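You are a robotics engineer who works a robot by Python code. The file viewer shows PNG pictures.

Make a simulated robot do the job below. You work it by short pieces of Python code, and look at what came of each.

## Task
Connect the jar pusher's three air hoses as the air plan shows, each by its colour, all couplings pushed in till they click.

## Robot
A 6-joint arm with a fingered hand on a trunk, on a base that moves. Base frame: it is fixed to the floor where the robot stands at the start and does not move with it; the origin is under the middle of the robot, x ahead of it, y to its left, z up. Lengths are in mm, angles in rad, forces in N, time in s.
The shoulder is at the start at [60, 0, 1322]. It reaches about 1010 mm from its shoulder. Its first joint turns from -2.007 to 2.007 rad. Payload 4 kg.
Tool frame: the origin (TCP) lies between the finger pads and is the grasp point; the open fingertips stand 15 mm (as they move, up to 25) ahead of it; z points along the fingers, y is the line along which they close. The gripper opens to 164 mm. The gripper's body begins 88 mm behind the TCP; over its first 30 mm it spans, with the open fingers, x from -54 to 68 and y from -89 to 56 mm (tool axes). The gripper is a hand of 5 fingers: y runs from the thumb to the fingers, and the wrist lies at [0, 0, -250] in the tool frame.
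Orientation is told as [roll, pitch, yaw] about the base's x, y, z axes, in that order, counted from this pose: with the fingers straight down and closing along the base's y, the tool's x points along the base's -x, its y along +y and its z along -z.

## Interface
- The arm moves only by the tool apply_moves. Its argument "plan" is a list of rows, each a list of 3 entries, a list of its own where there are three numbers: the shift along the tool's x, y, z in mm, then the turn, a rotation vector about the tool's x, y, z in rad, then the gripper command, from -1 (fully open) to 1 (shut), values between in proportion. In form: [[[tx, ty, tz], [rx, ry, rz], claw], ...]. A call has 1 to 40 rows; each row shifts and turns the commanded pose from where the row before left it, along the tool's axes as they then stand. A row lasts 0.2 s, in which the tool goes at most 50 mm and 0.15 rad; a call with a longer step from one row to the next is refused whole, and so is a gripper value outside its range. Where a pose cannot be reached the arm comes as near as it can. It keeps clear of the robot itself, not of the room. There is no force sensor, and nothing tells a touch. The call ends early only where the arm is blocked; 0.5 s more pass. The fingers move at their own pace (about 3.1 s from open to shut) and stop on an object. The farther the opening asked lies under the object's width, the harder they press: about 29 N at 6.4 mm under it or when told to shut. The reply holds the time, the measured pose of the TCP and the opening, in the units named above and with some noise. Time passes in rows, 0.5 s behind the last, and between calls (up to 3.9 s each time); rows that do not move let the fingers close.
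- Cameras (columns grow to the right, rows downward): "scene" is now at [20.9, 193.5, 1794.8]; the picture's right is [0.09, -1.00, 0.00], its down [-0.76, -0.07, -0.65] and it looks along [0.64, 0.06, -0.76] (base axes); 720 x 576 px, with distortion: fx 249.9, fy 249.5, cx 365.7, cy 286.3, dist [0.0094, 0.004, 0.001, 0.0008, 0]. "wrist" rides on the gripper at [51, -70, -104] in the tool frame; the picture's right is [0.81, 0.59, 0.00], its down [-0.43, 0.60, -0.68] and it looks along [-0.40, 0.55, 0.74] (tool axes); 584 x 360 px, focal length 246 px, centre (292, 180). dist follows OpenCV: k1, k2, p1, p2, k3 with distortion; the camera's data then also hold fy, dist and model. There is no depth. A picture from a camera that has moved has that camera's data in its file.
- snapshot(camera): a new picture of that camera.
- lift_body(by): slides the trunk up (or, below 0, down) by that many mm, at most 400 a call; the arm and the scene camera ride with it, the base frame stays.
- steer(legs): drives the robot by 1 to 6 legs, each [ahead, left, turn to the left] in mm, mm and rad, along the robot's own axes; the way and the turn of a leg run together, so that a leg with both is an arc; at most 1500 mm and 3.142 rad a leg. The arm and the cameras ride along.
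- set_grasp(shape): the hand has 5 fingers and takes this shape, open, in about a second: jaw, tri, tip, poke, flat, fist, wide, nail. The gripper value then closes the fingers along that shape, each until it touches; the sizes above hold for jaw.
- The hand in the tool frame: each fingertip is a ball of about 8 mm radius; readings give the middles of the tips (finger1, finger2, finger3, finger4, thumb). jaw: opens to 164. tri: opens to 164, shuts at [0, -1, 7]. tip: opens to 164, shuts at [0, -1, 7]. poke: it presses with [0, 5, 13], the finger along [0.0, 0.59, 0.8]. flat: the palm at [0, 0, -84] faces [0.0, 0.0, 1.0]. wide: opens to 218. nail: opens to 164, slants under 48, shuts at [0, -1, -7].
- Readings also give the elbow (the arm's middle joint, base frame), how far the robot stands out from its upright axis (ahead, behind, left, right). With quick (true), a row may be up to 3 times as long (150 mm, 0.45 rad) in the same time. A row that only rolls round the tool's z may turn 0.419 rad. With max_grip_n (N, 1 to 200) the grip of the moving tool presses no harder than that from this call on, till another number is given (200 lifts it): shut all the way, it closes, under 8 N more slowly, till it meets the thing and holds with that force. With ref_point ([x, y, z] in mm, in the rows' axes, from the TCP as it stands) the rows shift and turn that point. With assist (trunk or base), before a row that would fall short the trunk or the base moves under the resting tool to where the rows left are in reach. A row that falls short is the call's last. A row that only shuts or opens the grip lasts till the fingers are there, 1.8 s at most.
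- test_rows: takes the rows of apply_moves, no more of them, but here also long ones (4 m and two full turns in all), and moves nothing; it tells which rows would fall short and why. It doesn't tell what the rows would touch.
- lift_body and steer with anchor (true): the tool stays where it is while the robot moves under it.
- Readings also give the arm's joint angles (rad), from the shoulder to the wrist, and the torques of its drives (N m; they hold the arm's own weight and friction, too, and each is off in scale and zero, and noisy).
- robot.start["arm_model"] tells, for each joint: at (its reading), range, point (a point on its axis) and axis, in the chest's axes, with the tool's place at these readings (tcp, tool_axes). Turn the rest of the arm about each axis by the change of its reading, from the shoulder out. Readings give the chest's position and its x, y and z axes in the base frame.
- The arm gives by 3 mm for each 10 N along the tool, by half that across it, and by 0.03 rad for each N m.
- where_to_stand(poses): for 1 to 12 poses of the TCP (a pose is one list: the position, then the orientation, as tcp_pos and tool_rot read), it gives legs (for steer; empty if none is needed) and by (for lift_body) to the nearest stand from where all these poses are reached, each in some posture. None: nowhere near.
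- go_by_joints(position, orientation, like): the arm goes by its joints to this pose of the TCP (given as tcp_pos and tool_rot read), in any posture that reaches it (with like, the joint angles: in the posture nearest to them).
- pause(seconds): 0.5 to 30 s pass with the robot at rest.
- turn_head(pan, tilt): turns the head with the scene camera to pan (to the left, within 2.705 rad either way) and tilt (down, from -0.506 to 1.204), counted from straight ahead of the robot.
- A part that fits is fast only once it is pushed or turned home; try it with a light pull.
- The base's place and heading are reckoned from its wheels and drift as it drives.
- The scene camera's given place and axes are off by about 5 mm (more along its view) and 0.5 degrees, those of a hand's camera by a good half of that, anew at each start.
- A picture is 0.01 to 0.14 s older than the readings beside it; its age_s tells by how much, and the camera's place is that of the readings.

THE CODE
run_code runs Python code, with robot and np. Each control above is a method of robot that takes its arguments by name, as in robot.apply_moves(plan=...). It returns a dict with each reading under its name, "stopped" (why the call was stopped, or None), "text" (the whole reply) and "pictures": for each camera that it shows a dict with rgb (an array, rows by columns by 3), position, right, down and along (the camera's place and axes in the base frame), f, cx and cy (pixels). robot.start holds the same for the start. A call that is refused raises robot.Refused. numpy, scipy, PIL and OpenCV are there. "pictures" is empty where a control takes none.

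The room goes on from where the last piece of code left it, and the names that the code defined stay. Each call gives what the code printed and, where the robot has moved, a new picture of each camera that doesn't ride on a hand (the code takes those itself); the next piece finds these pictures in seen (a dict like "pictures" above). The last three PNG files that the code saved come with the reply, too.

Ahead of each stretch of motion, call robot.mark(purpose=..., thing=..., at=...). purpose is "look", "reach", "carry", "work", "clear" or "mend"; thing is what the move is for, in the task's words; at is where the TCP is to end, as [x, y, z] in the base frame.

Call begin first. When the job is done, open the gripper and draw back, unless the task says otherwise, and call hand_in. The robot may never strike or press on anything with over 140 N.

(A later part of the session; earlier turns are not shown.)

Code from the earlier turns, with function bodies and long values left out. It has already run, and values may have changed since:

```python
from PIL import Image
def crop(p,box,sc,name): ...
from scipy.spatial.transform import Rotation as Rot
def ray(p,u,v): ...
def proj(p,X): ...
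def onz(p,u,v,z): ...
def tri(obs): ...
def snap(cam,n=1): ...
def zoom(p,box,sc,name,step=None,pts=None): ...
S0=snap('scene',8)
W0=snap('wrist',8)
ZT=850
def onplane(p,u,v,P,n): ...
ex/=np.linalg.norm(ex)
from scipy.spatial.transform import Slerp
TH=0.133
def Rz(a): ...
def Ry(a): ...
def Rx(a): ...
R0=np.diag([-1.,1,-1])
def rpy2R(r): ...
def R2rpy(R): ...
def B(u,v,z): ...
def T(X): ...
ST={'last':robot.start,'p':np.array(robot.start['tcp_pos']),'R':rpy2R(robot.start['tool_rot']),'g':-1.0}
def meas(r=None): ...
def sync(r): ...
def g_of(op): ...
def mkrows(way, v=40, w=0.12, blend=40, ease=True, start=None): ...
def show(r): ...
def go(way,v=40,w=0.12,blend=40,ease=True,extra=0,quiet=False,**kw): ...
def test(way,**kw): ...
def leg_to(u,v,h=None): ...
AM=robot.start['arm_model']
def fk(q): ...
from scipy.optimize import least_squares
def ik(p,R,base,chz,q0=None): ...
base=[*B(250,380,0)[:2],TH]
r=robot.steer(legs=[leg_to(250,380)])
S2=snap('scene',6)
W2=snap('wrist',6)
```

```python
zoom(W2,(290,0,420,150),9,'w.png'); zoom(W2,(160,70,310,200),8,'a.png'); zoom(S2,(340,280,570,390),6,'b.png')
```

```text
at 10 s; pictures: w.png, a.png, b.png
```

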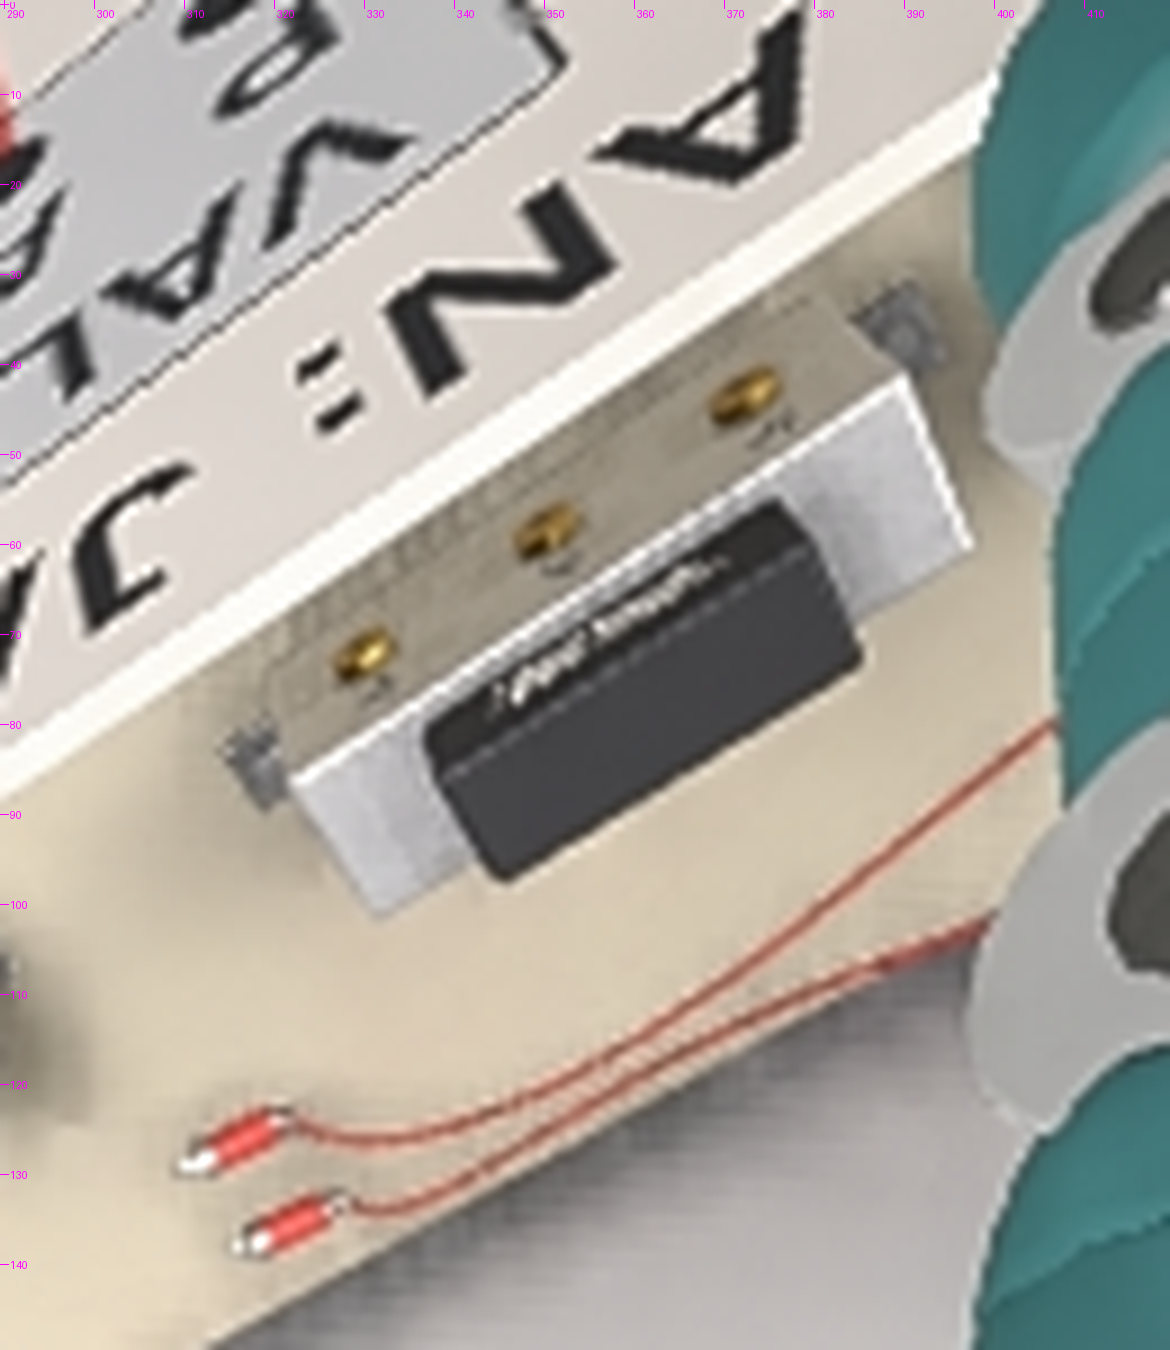

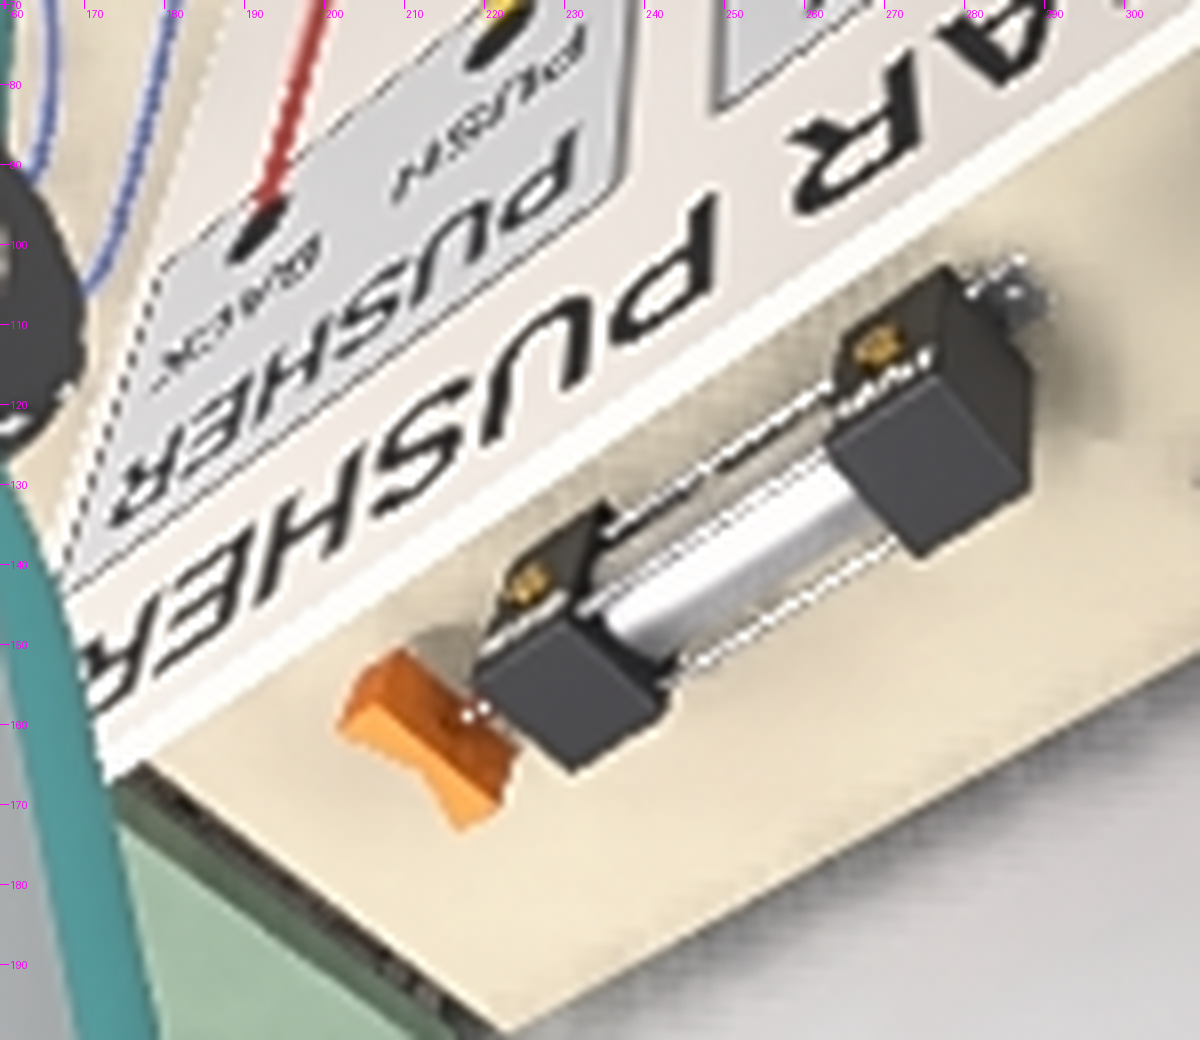

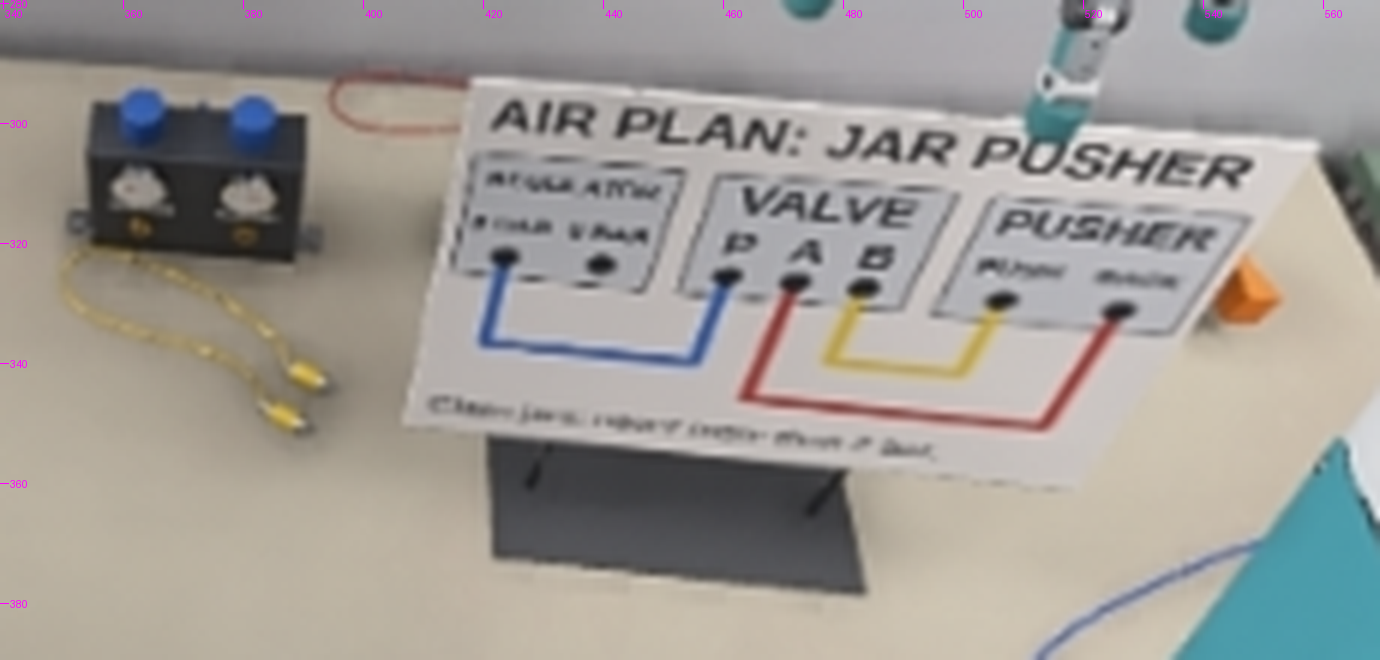

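```python
def pt(n,obs):
    X,e=tri(obs); print(n,T(X),e); return X
TL=pt('top L',[(S0,280,216.5),(S2,418.3,292.8)])
TR=pt('top R',[(S0,405.3,214.7),(S2,559,303.5)])
pt('bot L',[(S0,296,285.6),(S2,406.7,349.8)]);pt('bot R',[(S0,398,283.7),(S2,518.6,361)])
pt('base FL',[(S0,320.5,310),(S2,421.6,372)]);pt('base FR',[(S0,377.5,309),(S2,483.8,378.5)])
pt('dot BACK',[(S0,390.4,249),(S2,526,311.3),(W2,191.8,98.2)])
pt('dot PUSH',[(S0,373.3,249.3),(S2,506.3,309.5),(W2,222,73.5)])
pt('reg 2',[(S0,267,269.4),(S2,362.8,317.3)]);pt('reg 6',[(S0,284.4,269),(S2,380.3,318.7)])
pt('reg top front L',[(S0,253.3,255.5),(S2,353.8,305.3)]);pt('reg top back L',[(S0,255.8,248.3),(S2,355,296.3)])
pt('reg bot front L',[(S0,261,274),(S2,354.7,320.3)])
pt('knob',[(S0,261.3,246.7),(S2,363.2,297)])
pt('y near',[(S0,289.5,294.5),(S2,386.5,348.5)]);pt('y far',[(S0,293.7,288.7),(S2,390.6,342.2)])
pt('BACK port',[(S0,421.3,265),(W2,225.5,142.3)]);pt('PUSH port',[(W0,207.7,250.3),(W2,269.2,112.5)])
pt('BACK top back R',[(S0,425.3,251),(W2,231,166)]);pt('PUSH top back L',[(W0,199,273.7),(W2,288.3,130.5)])
for z in (1295,1300,1305,1310):
    print(z,[T(onz(W2,*a,z)) for a in [(290,85.5),(398,12),(172,164)]])
for a in [(316,126),(322,135.5),(310,129),(316.3,138),(223,198.3),(178,165)]: print(T(onz(W2,*a,858)))
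for a in [(372,43.5),(350.3,58.7),(330,72.3)]: print('port',T(onz(W2,*a,890)))
for a in [(380.5,31.5),(319,73)]: print('valve foot',T(onz(W2,*a,850)))
for z in (915,925,935):print(z,[T(onz(W2,*a,z)) for a in [(390,41),(322,86.3),(397.5,60.3),(332,101.5)]])
```

```text
top L [ 777.76  444.19 1309.44] [1.1, 1.1]
top R [ 771.64   23.81 1309.19] [1.4, 1.4]
bot L [ 726.87  445.7  1014.12] [2.2, 2.2]
bot R [ 717.03   26.17 1016.3 ] [1.6, 1.6]
base FL [703.72 364.15 866.61] [1.6, 1.6]
base FR [697.3  106.83 868.69] [1.9, 1.9]
dot BACK [ 762.21   73.21 1202.47] [28.6, 42.5, 16.5]
dot PUSH [ 763.16  135.62 1204.16] [29.7, 42.2, 15.1]
reg 2 [931.89 638.18 907.92] [2.7, 2.7]
reg 6 [932.14 553.59 906.51] [2.4, 2.4]
reg top front L [939.09 678.56 993.89] [1.1, 1.1]
reg top back L [991.14 679.16 993.71] [1.7, 1.7]
reg bot front L [933.23 678.47 874.56] [2.3, 2.3]
knob [ 967.02  638.09 1023.3 ] [2.0, 2.0]
y near [799.57 517.33 867.18] [1.9, 1.9]
y far [828.52 499.9  874.96] [2.2, 2.2]
BACK port [ 928.59 -128.5   907.44] [0.8, 0.8]
PUSH port [934.65  35.55 903.64] [2.0, 2.0]
BACK top back R [ 983.47 -151.    950.31] [0.1, 0.1]
PUSH top back L [993.37  57.62 941.04] [2.3, 2.3]
1295 [array([ 783.05,  223.32, 1295.  ]), array([ 786.54,  325.61, 1295.  ]), array([ 775.41,   52.28, 1295.  ])]
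1300 [array([ 781.46,  224.54, 1300.  ]), array([ 784.88,  324.6 , 1300.  ]), array([ 773.99,   57.22, 1300.  ])]
1305 [array([ 779.88,  225.76, 1305.  ]), array([ 783.22,  323.6 , 1305.  ]), array([ 772.57,   62.16, 1305.  ])]
1310 [array([ 778.3 ,  226.98, 1310.  ]), array([ 781.56,  322.6 , 1310.  ]), array([ 771.16,   67.1 , 1310.  ])]
[1069.03  106.45  858.  ]
[1109.04  103.44  858.  ]
[1066.96   85.78  858.  ]
[1106.27   83.89  858.  ]
[1125.91 -366.5   858.  ]
[ 914.45 -366.51  858.  ]
port [945.1  336.46 890.  ]
port [945.1  280.57 890.  ]
port [943.8  224.91 890.  ]
valve foot [947.67 367.19 850.  ]
valve foot [942.76 196.92 850.  ]
915 [array([954.76, 368.46, 915.  ]), array([952.24, 193.76, 915.  ]), array([1003.93,  367.52,  915.  ]), array([1001.81,  193.84,  915.  ])]
925 [array([950.75, 367.  , 925.  ]), array([948.28, 195.17, 925.  ]), array([999.11, 366.08, 925.  ]), array([997.03, 195.24, 925.  ])]
935 [array([946.74, 365.54, 935.  ]), array([944.31, 196.57, 935.  ]), array([994.3 , 364.63, 935.  ]), array([992.25, 196.64, 935.  ])]
at 10 s; pictures: none, as the robot has not moved
```

```python
Rb=Rz(TH-0.025-np.pi/2)@R0
robot.mark(purpose='reach',thing='air plan stand (in the way of the valve)',at=B(768,235,1286).tolist())
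r=go([(B(768,235,1350),Rb,-0.85),(B(768,235,1286),Rb,-0.7)],v=30)
W3=snap('wrist',4);S3=snap('scene',4)
zoom(W3,(0,0,584,360),2.4,'w.png',pts=proj(W3,[B(778,227,1310),B(781.5,322,1310),B(771,67,1310),B(776,180,1310)])); zoom(S3,(400,220,580,390),6,'a.png')
```

```text
t 11.6 stopped None | tcp(T) [ 768.12  234.01 1285.4 ] rpy [-0.001, -0.005, -1.461] open 133.8 | err [ 0.12 -0.99 -0.6 ] [-0.005, 0.0, 0.002]
  q [0.288, 0.323, 0.0, 1.967, -0.003, 0.85, -0.271] tau [-0.62, -17.02, 0.54, -9.4, -0.03, 0.17, -0.06] base [195.2, 405.2, 0.124] chest z 1452.8
at 12 s; pictures: scene, w.png, a.png
```

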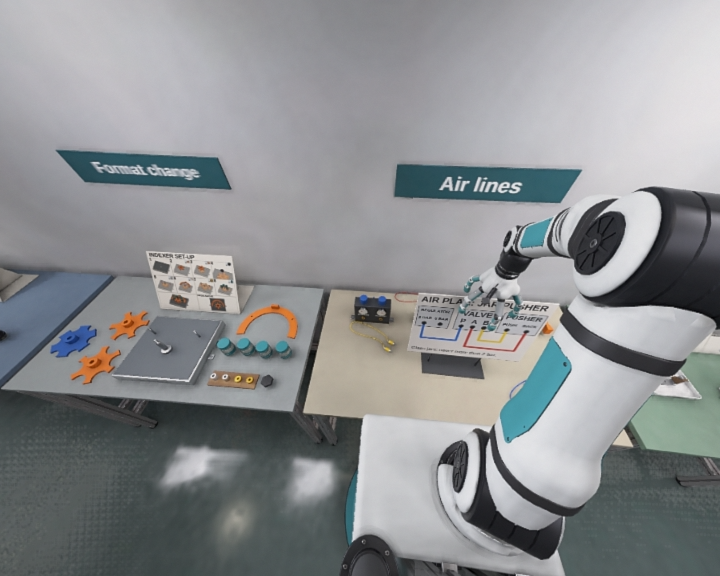

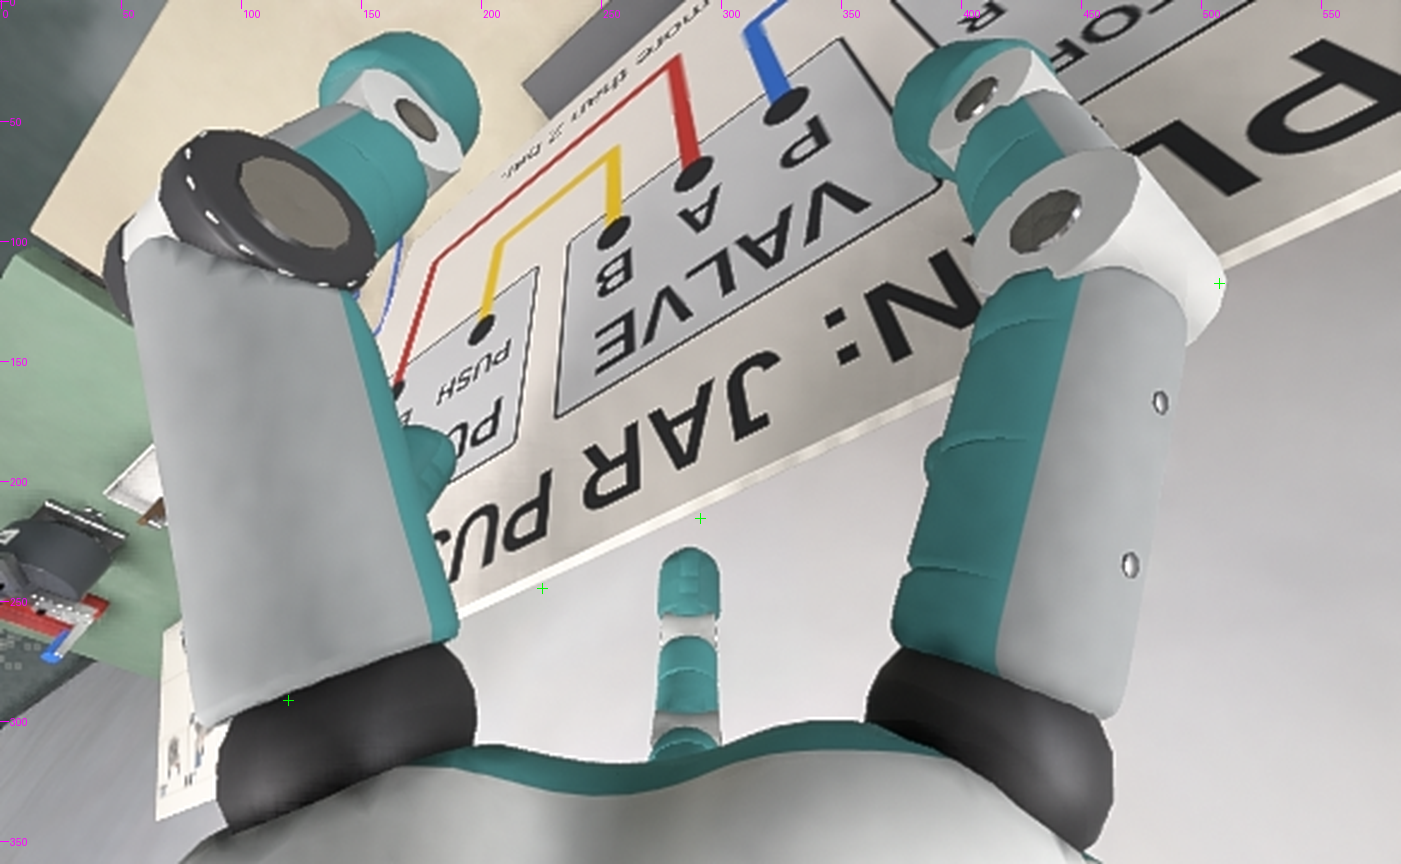

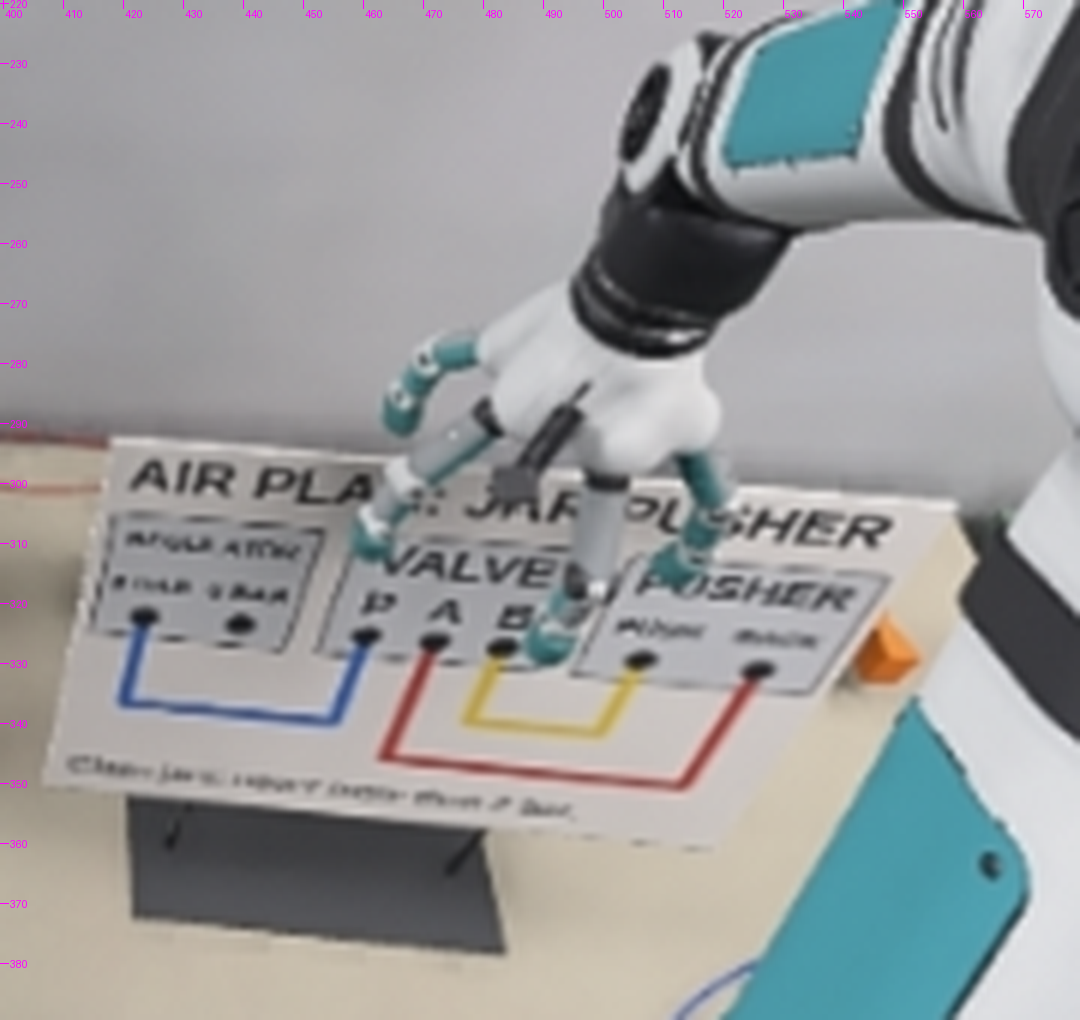

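```python
for z in (1296,1300,1304,1308):
    a=np.array([T(onz(W2,*a,z)) for a in [(290,85.5),(398,12),(172,164)]]);b=np.array([T(onz(W3,*a,z)) for a in [(195,253),(290,209.5),(390,163),(520,104),(580,77)]])
    print(z,np.polyfit(a[:,1]-235,a[:,0],1).round(3).tolist(),np.polyfit(b[:,1]-235,b[:,0],1).round(3).tolist())
print(ST['last']['fingertips'])
pt('dotPUSH',[(W2,222,73.5),(W3,200.3,137)]);pt('dotB',[(W2,264,40),(W3,254.7,95.5)]);pt('dotA',[(W2,289,20),(W3,288.3,71.7)])
pt('dotPUSH',[(S0,373.3,249.3),(S2,506.3,329.5)])
```

```text
1296 [0.041, 782.763] [0.042, 787.53]
1300 [0.041, 781.463] [0.042, 783.72]
1304 [0.041, 780.164] [0.042, 779.909]
1308 [0.041, 778.865] [0.042, 776.099]
[[73.1, -24.1, 6.5], [44.9, 61.9, 6.8], [-44.4, 62.4, 7.4], [-73.1, -24.0, 6.6], [-0.3, -77.2, 7.2]]
dotPUSH [ 752.19  128.87 1176.59] [0.4, 0.4]
dotB [ 755.28  201.45 1172.4 ] [0.1, 0.1]
dotA [ 755.42  240.92 1180.66] [0.3, 0.3]
dotPUSH [ 747.92  130.28 1180.11] [1.5, 1.5]
at 12 s; pictures: none, as the robot has not moved
```

```python
Rb=Rz(TH-0.041-np.pi/2)@R0
PICK=B(771,235,1284)
def hold(n,g,**kw):
    r=robot.apply_moves(plan=[[[0,0,0],[0,0,0],g]]*n,**kw);ST['last']=r;ST['g']=g;show(r);return r
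r=go([(PICK,Rb,1)],ease=False,extra=1)
print(r['fingertips'])
W4=snap('wrist',2)
robot.mark(purpose='carry',thing='air plan stand (set aside)',at=(PICK+[0,0,12]).tolist())
r=go([(PICK+[0,0,12],Rb,1)],v=5,ease=False)
print(r['fingertips'])
W5=snap('wrist',2);S5=snap('scene',4)
Image.fromarray(np.vstack([W4['rgb'],W5['rgb']])).resize((1168,1440),Image.LANCZOS).save('w.png'); zoom(S5,(400,220,580,390),6,'a.png')
```

```text
t 12.5 stopped None | tcp(T) [ 771.61  233.74 1284.2 ] rpy [-0.001, -0.003, -1.478] open 124.7 | err [ 0.61 -1.26  0.2 ] [-0.003, 0.001, 0.001]
  q [0.286, 0.33, 0.0, 1.962, -0.005, 0.848, -0.253] tau [-0.17, -16.6, 0.34, -9.12, 0.08, 0.11, -0.1] base [195.2, 405.3, 0.124] chest z 1452.8
[[65.2, -21.2, 7.1], [39.9, 55.1, 5.7], [-39.8, 55.6, 6.1], [-65.2, -21.1, 7.4], [0.0, -70.2, 6.9]]
t 14.0 stopped None | tcp(T) [ 771.68  234.24 1296.3 ] rpy [-0.001, -0.003, -1.478] open 81.1 | err [ 0.68 -0.76  0.3 ] [-0.003, 0.001, 0.001]
  q [0.286, 0.312, 0.0, 1.951, -0.005, 0.878, -0.253] tau [-0.63, -16.1, 0.28, -9.49, 0.01, 0.15, -0.05] base [195.2, 405.2, 0.124] chest z 1452.8
[[43.6, -14.2, 7.4], [28.8, 38.5, 5.3], [-27.5, 38.4, 6.2], [-43.1, -13.2, 6.5], [-0.8, -51.3, 6.6]]
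at 15 s; pictures: scene, w.png, a.png
```

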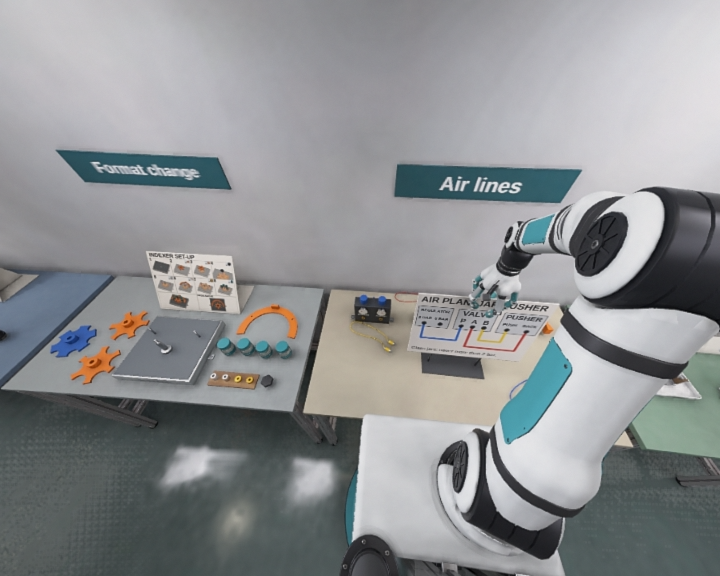

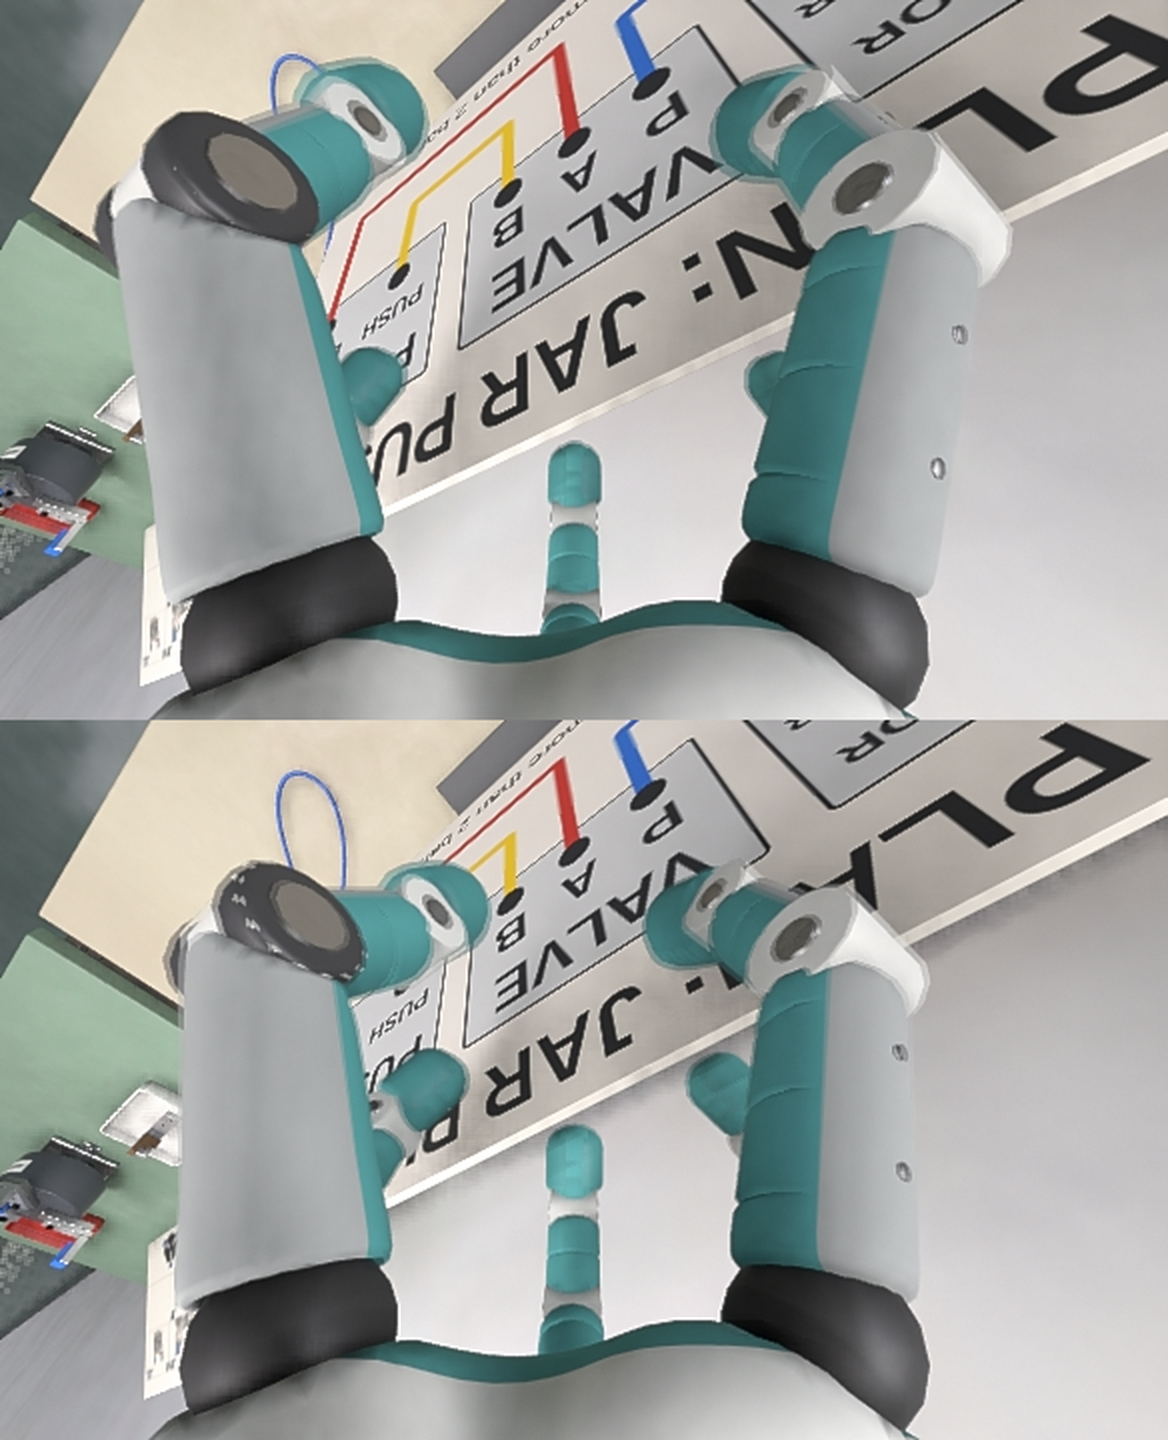

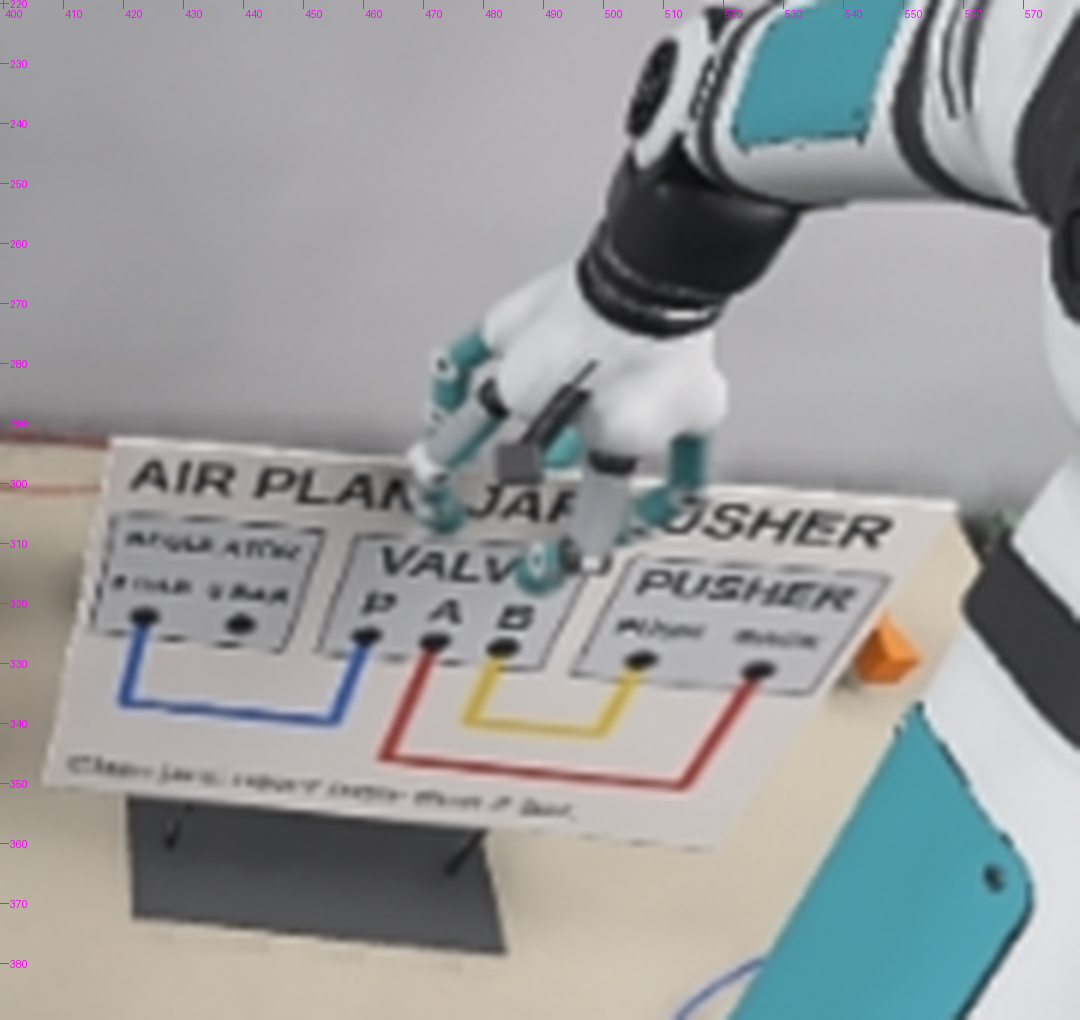

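```python
r=robot.pause(seconds=0.5);ST['last']=r;show(r);print(r['fingertips'])
W5=snap('wrist',3);S5=snap('scene',4)
zoom(W5,(0,0,584,360),2.4,'w.png'); zoom(S5,(400,220,580,390),6,'a.png')
```

```text
t 17.0 stopped None | tcp(T) [ 771.18  234.3  1295.8 ] rpy [-0.003, -0.003, -1.478] open 3.1 | err [ 0.18 -0.7  -0.2 ] [-0.003, 0.003, 0.001]
  q [0.286, 0.314, 0.0, 1.951, -0.005, 0.88, -0.253] tau [-0.54, -17.15, 0.27, -10.62, 0.12, -0.31, -0.03] base [195.1, 405.2, 0.124] chest z 1452.7
[[5.4, -0.7, 10.2], [8.9, 15.2, 6.4], [-8.9, 15.1, 6.3], [-5.5, 0.1, 10.1], [-0.3, -10.4, 7.0]]
at 17 s; pictures: scene, w.png, a.png
```

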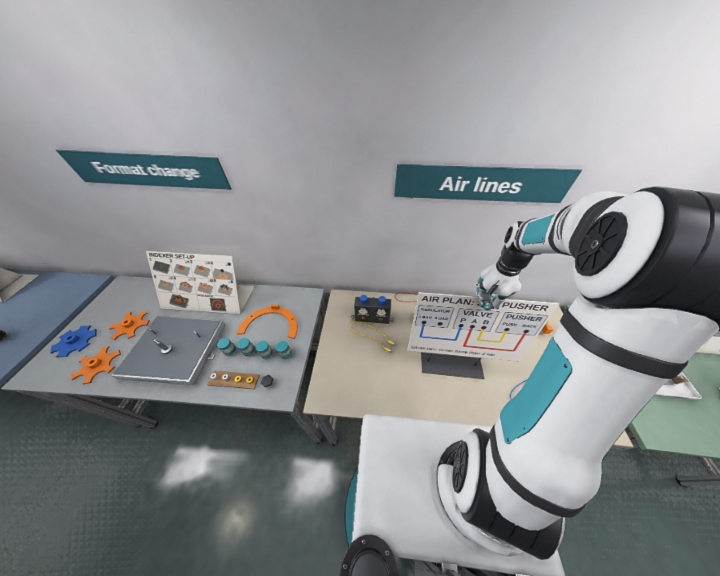

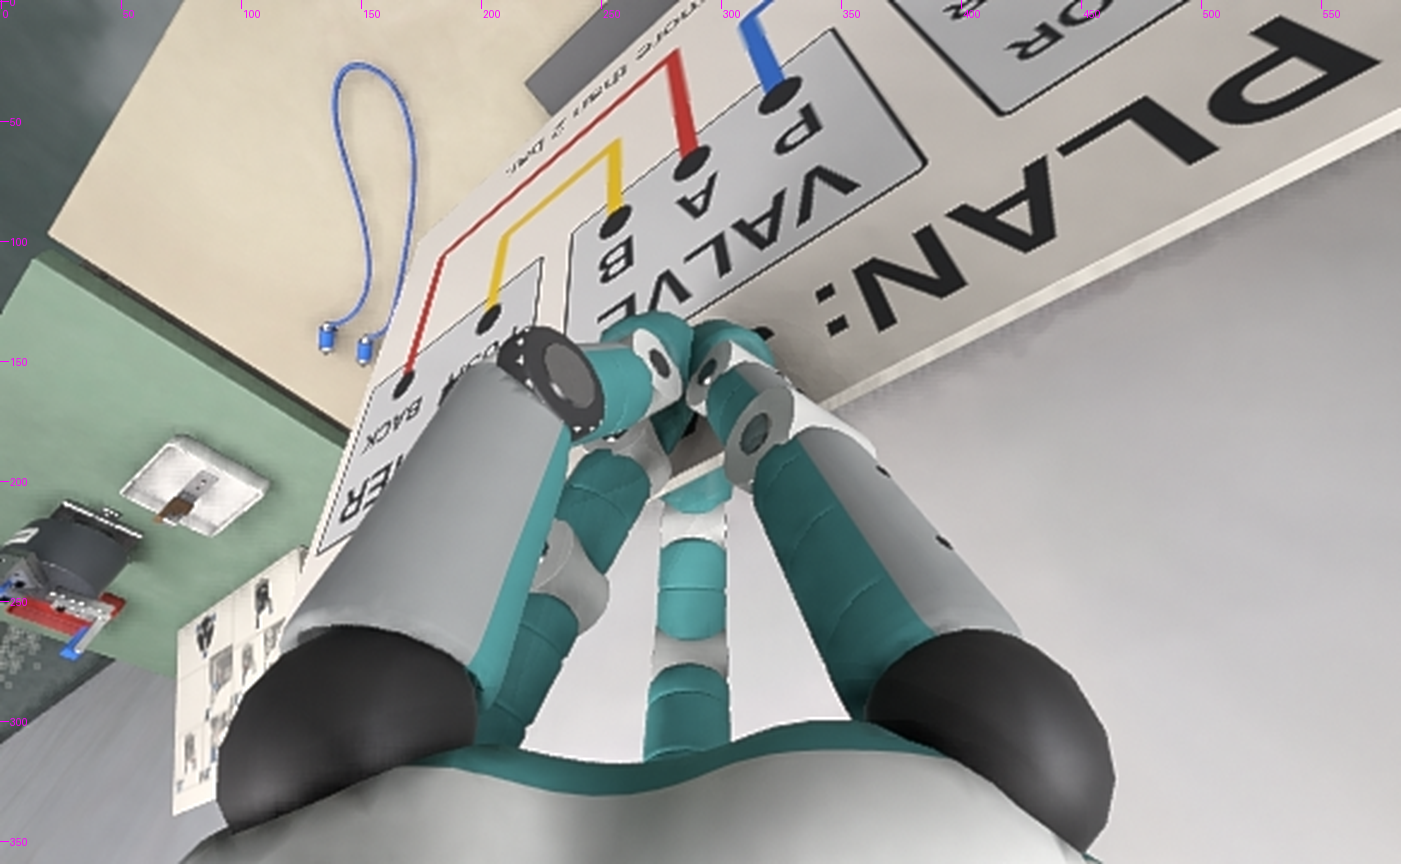

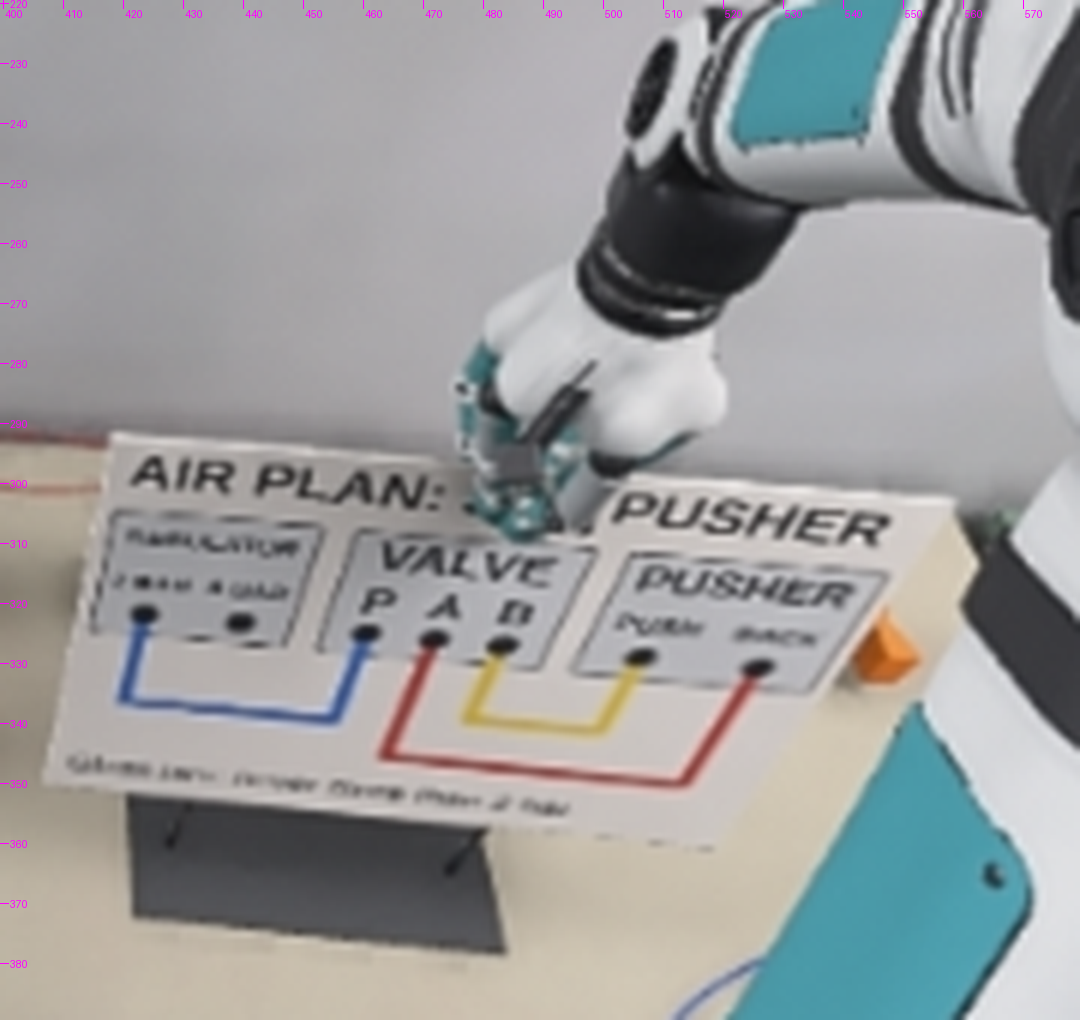

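```python
PICK=ST['p'].copy()
robot.mark(purpose='carry',thing='air plan stand (set aside)',at=(PICK+[0,0,16]).tolist())
r=go([(PICK+[0,0,16],Rb,1)],v=5,ease=False)
print(r['fingertips'])
W6=snap('wrist',3);S6=snap('scene',4)
zoom(W6,(0,0,584,360),2.4,'w.png'); zoom(S6,(400,220,580,390),6,'a.png')
```

```text
t 18.3 stopped None | tcp(T) [ 769.19  234.47 1309.7 ] rpy [-0.007, -0.002, -1.476] open 4.0 | err [-1.81 -0.53 -2.3 ] [-0.003, 0.007, 0.003]
  q [0.286, 0.29, 0.0, 1.943, -0.003, 0.915, -0.255] tau [-0.41, -20.65, 0.47, -13.27, 0.07, -0.39, -0.02] base [195.2, 405.3, 0.124] chest z 1452.1
[[5.2, -1.6, 9.9], [7.0, 12.8, 4.9], [-6.3, 14.8, 4.1], [-5.7, 0.3, 9.5], [1.1, -8.2, 6.5]]
at 19 s; pictures: scene, w.png, a.png
```

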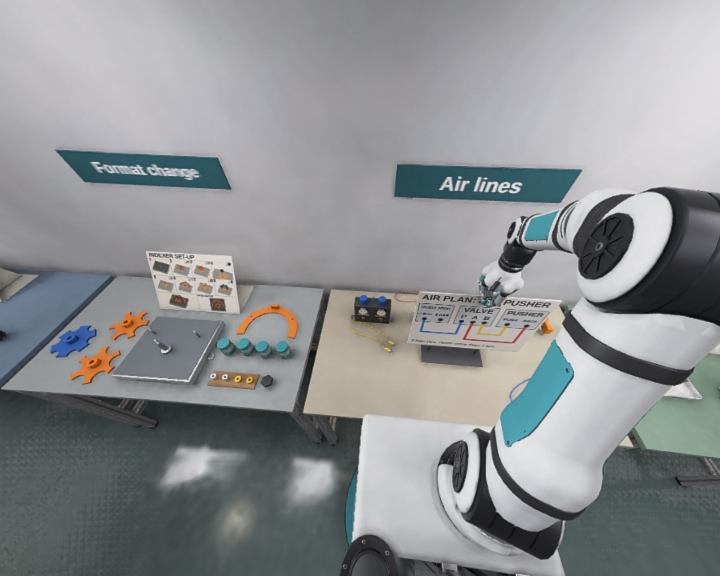

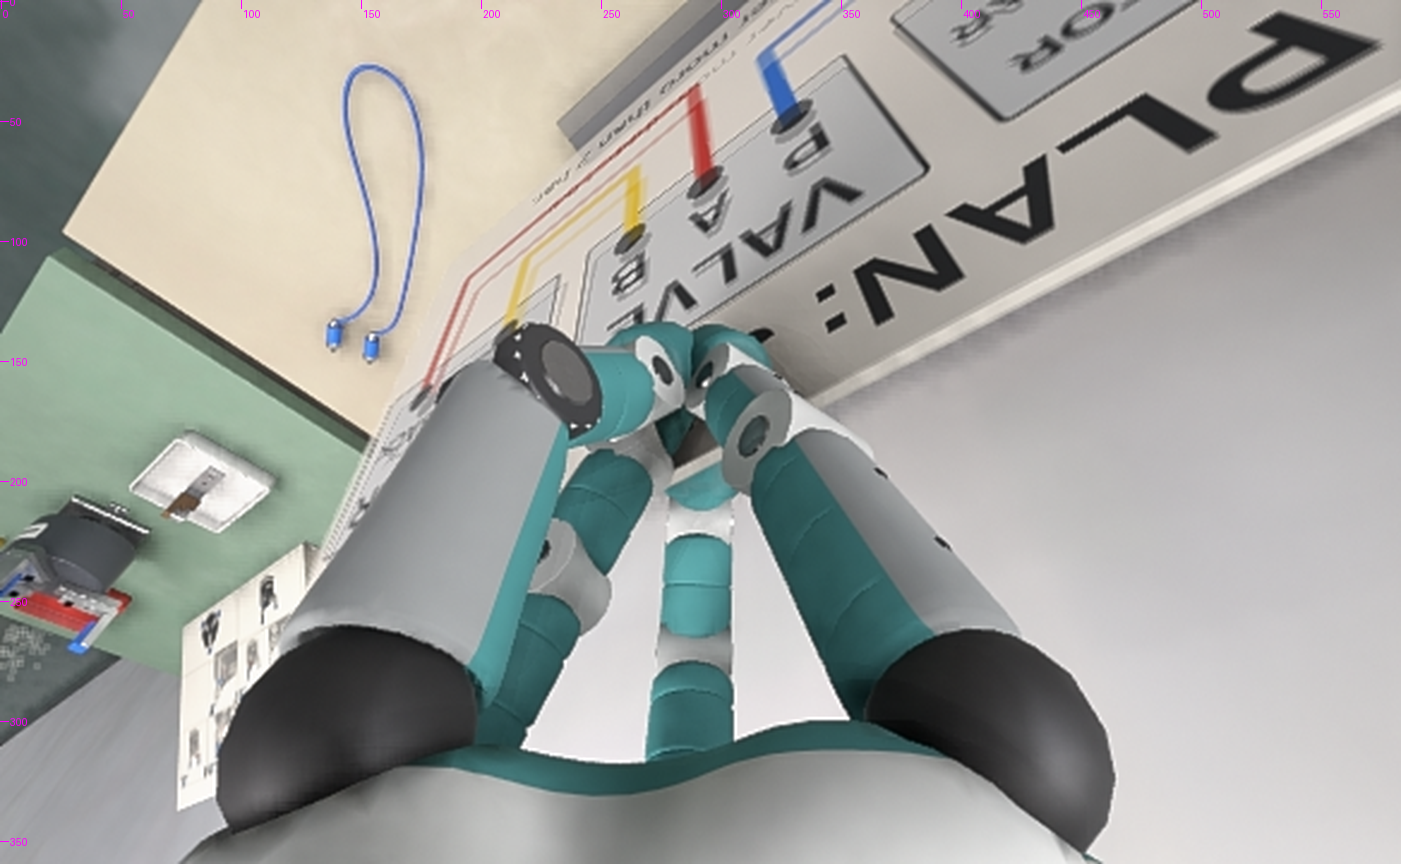

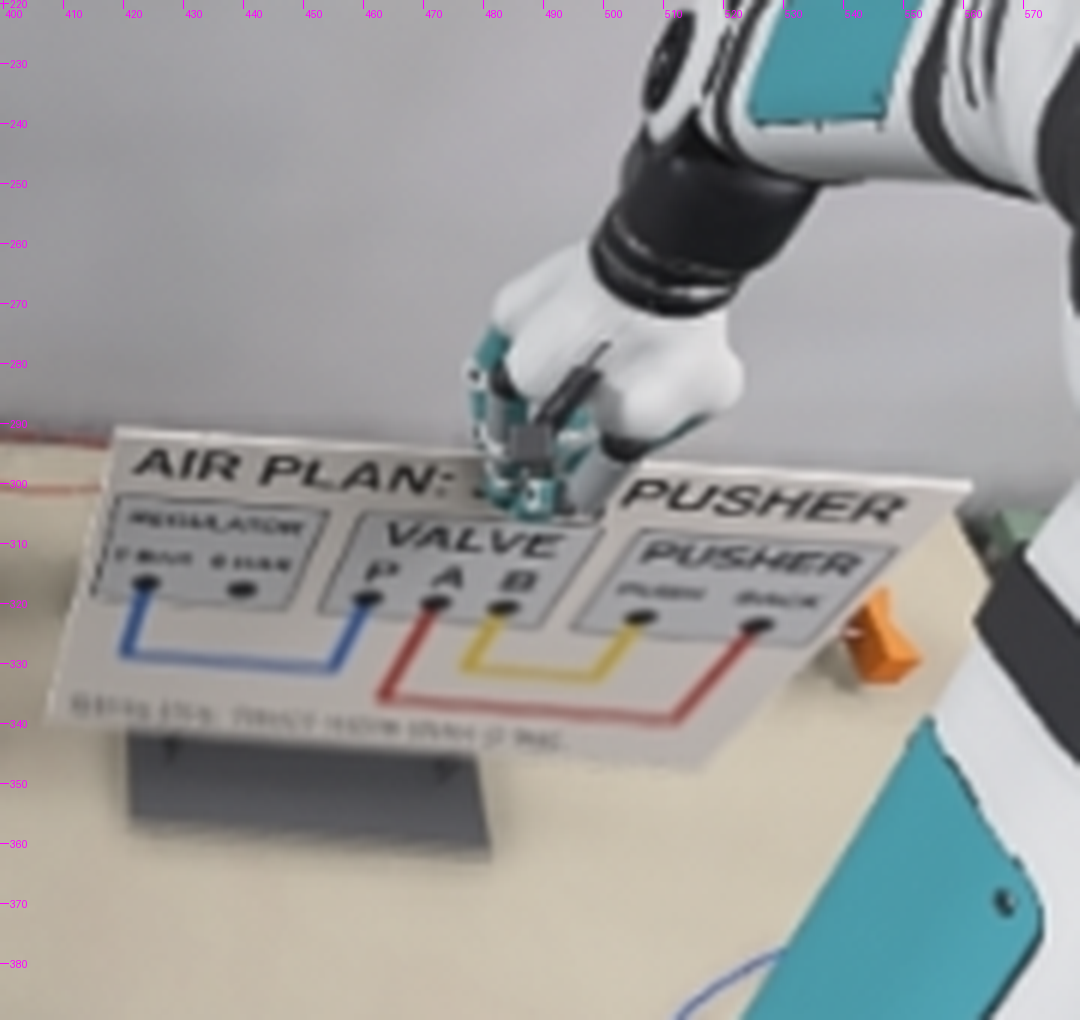

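```python
W7=snap('wrist',1);S7=snap('scene',3);W7b=snap('wrist',1)
print(np.abs(W7['rgb'].astype(float)-W7b['rgb']).mean())
zoom(W7,(0,0,584,360),2.4,'w.png'); zoom(S7,(380,240,580,390),6,'a.png')
```

```text
6.30466768138001
at 21 s; pictures: w.png, a.png
```

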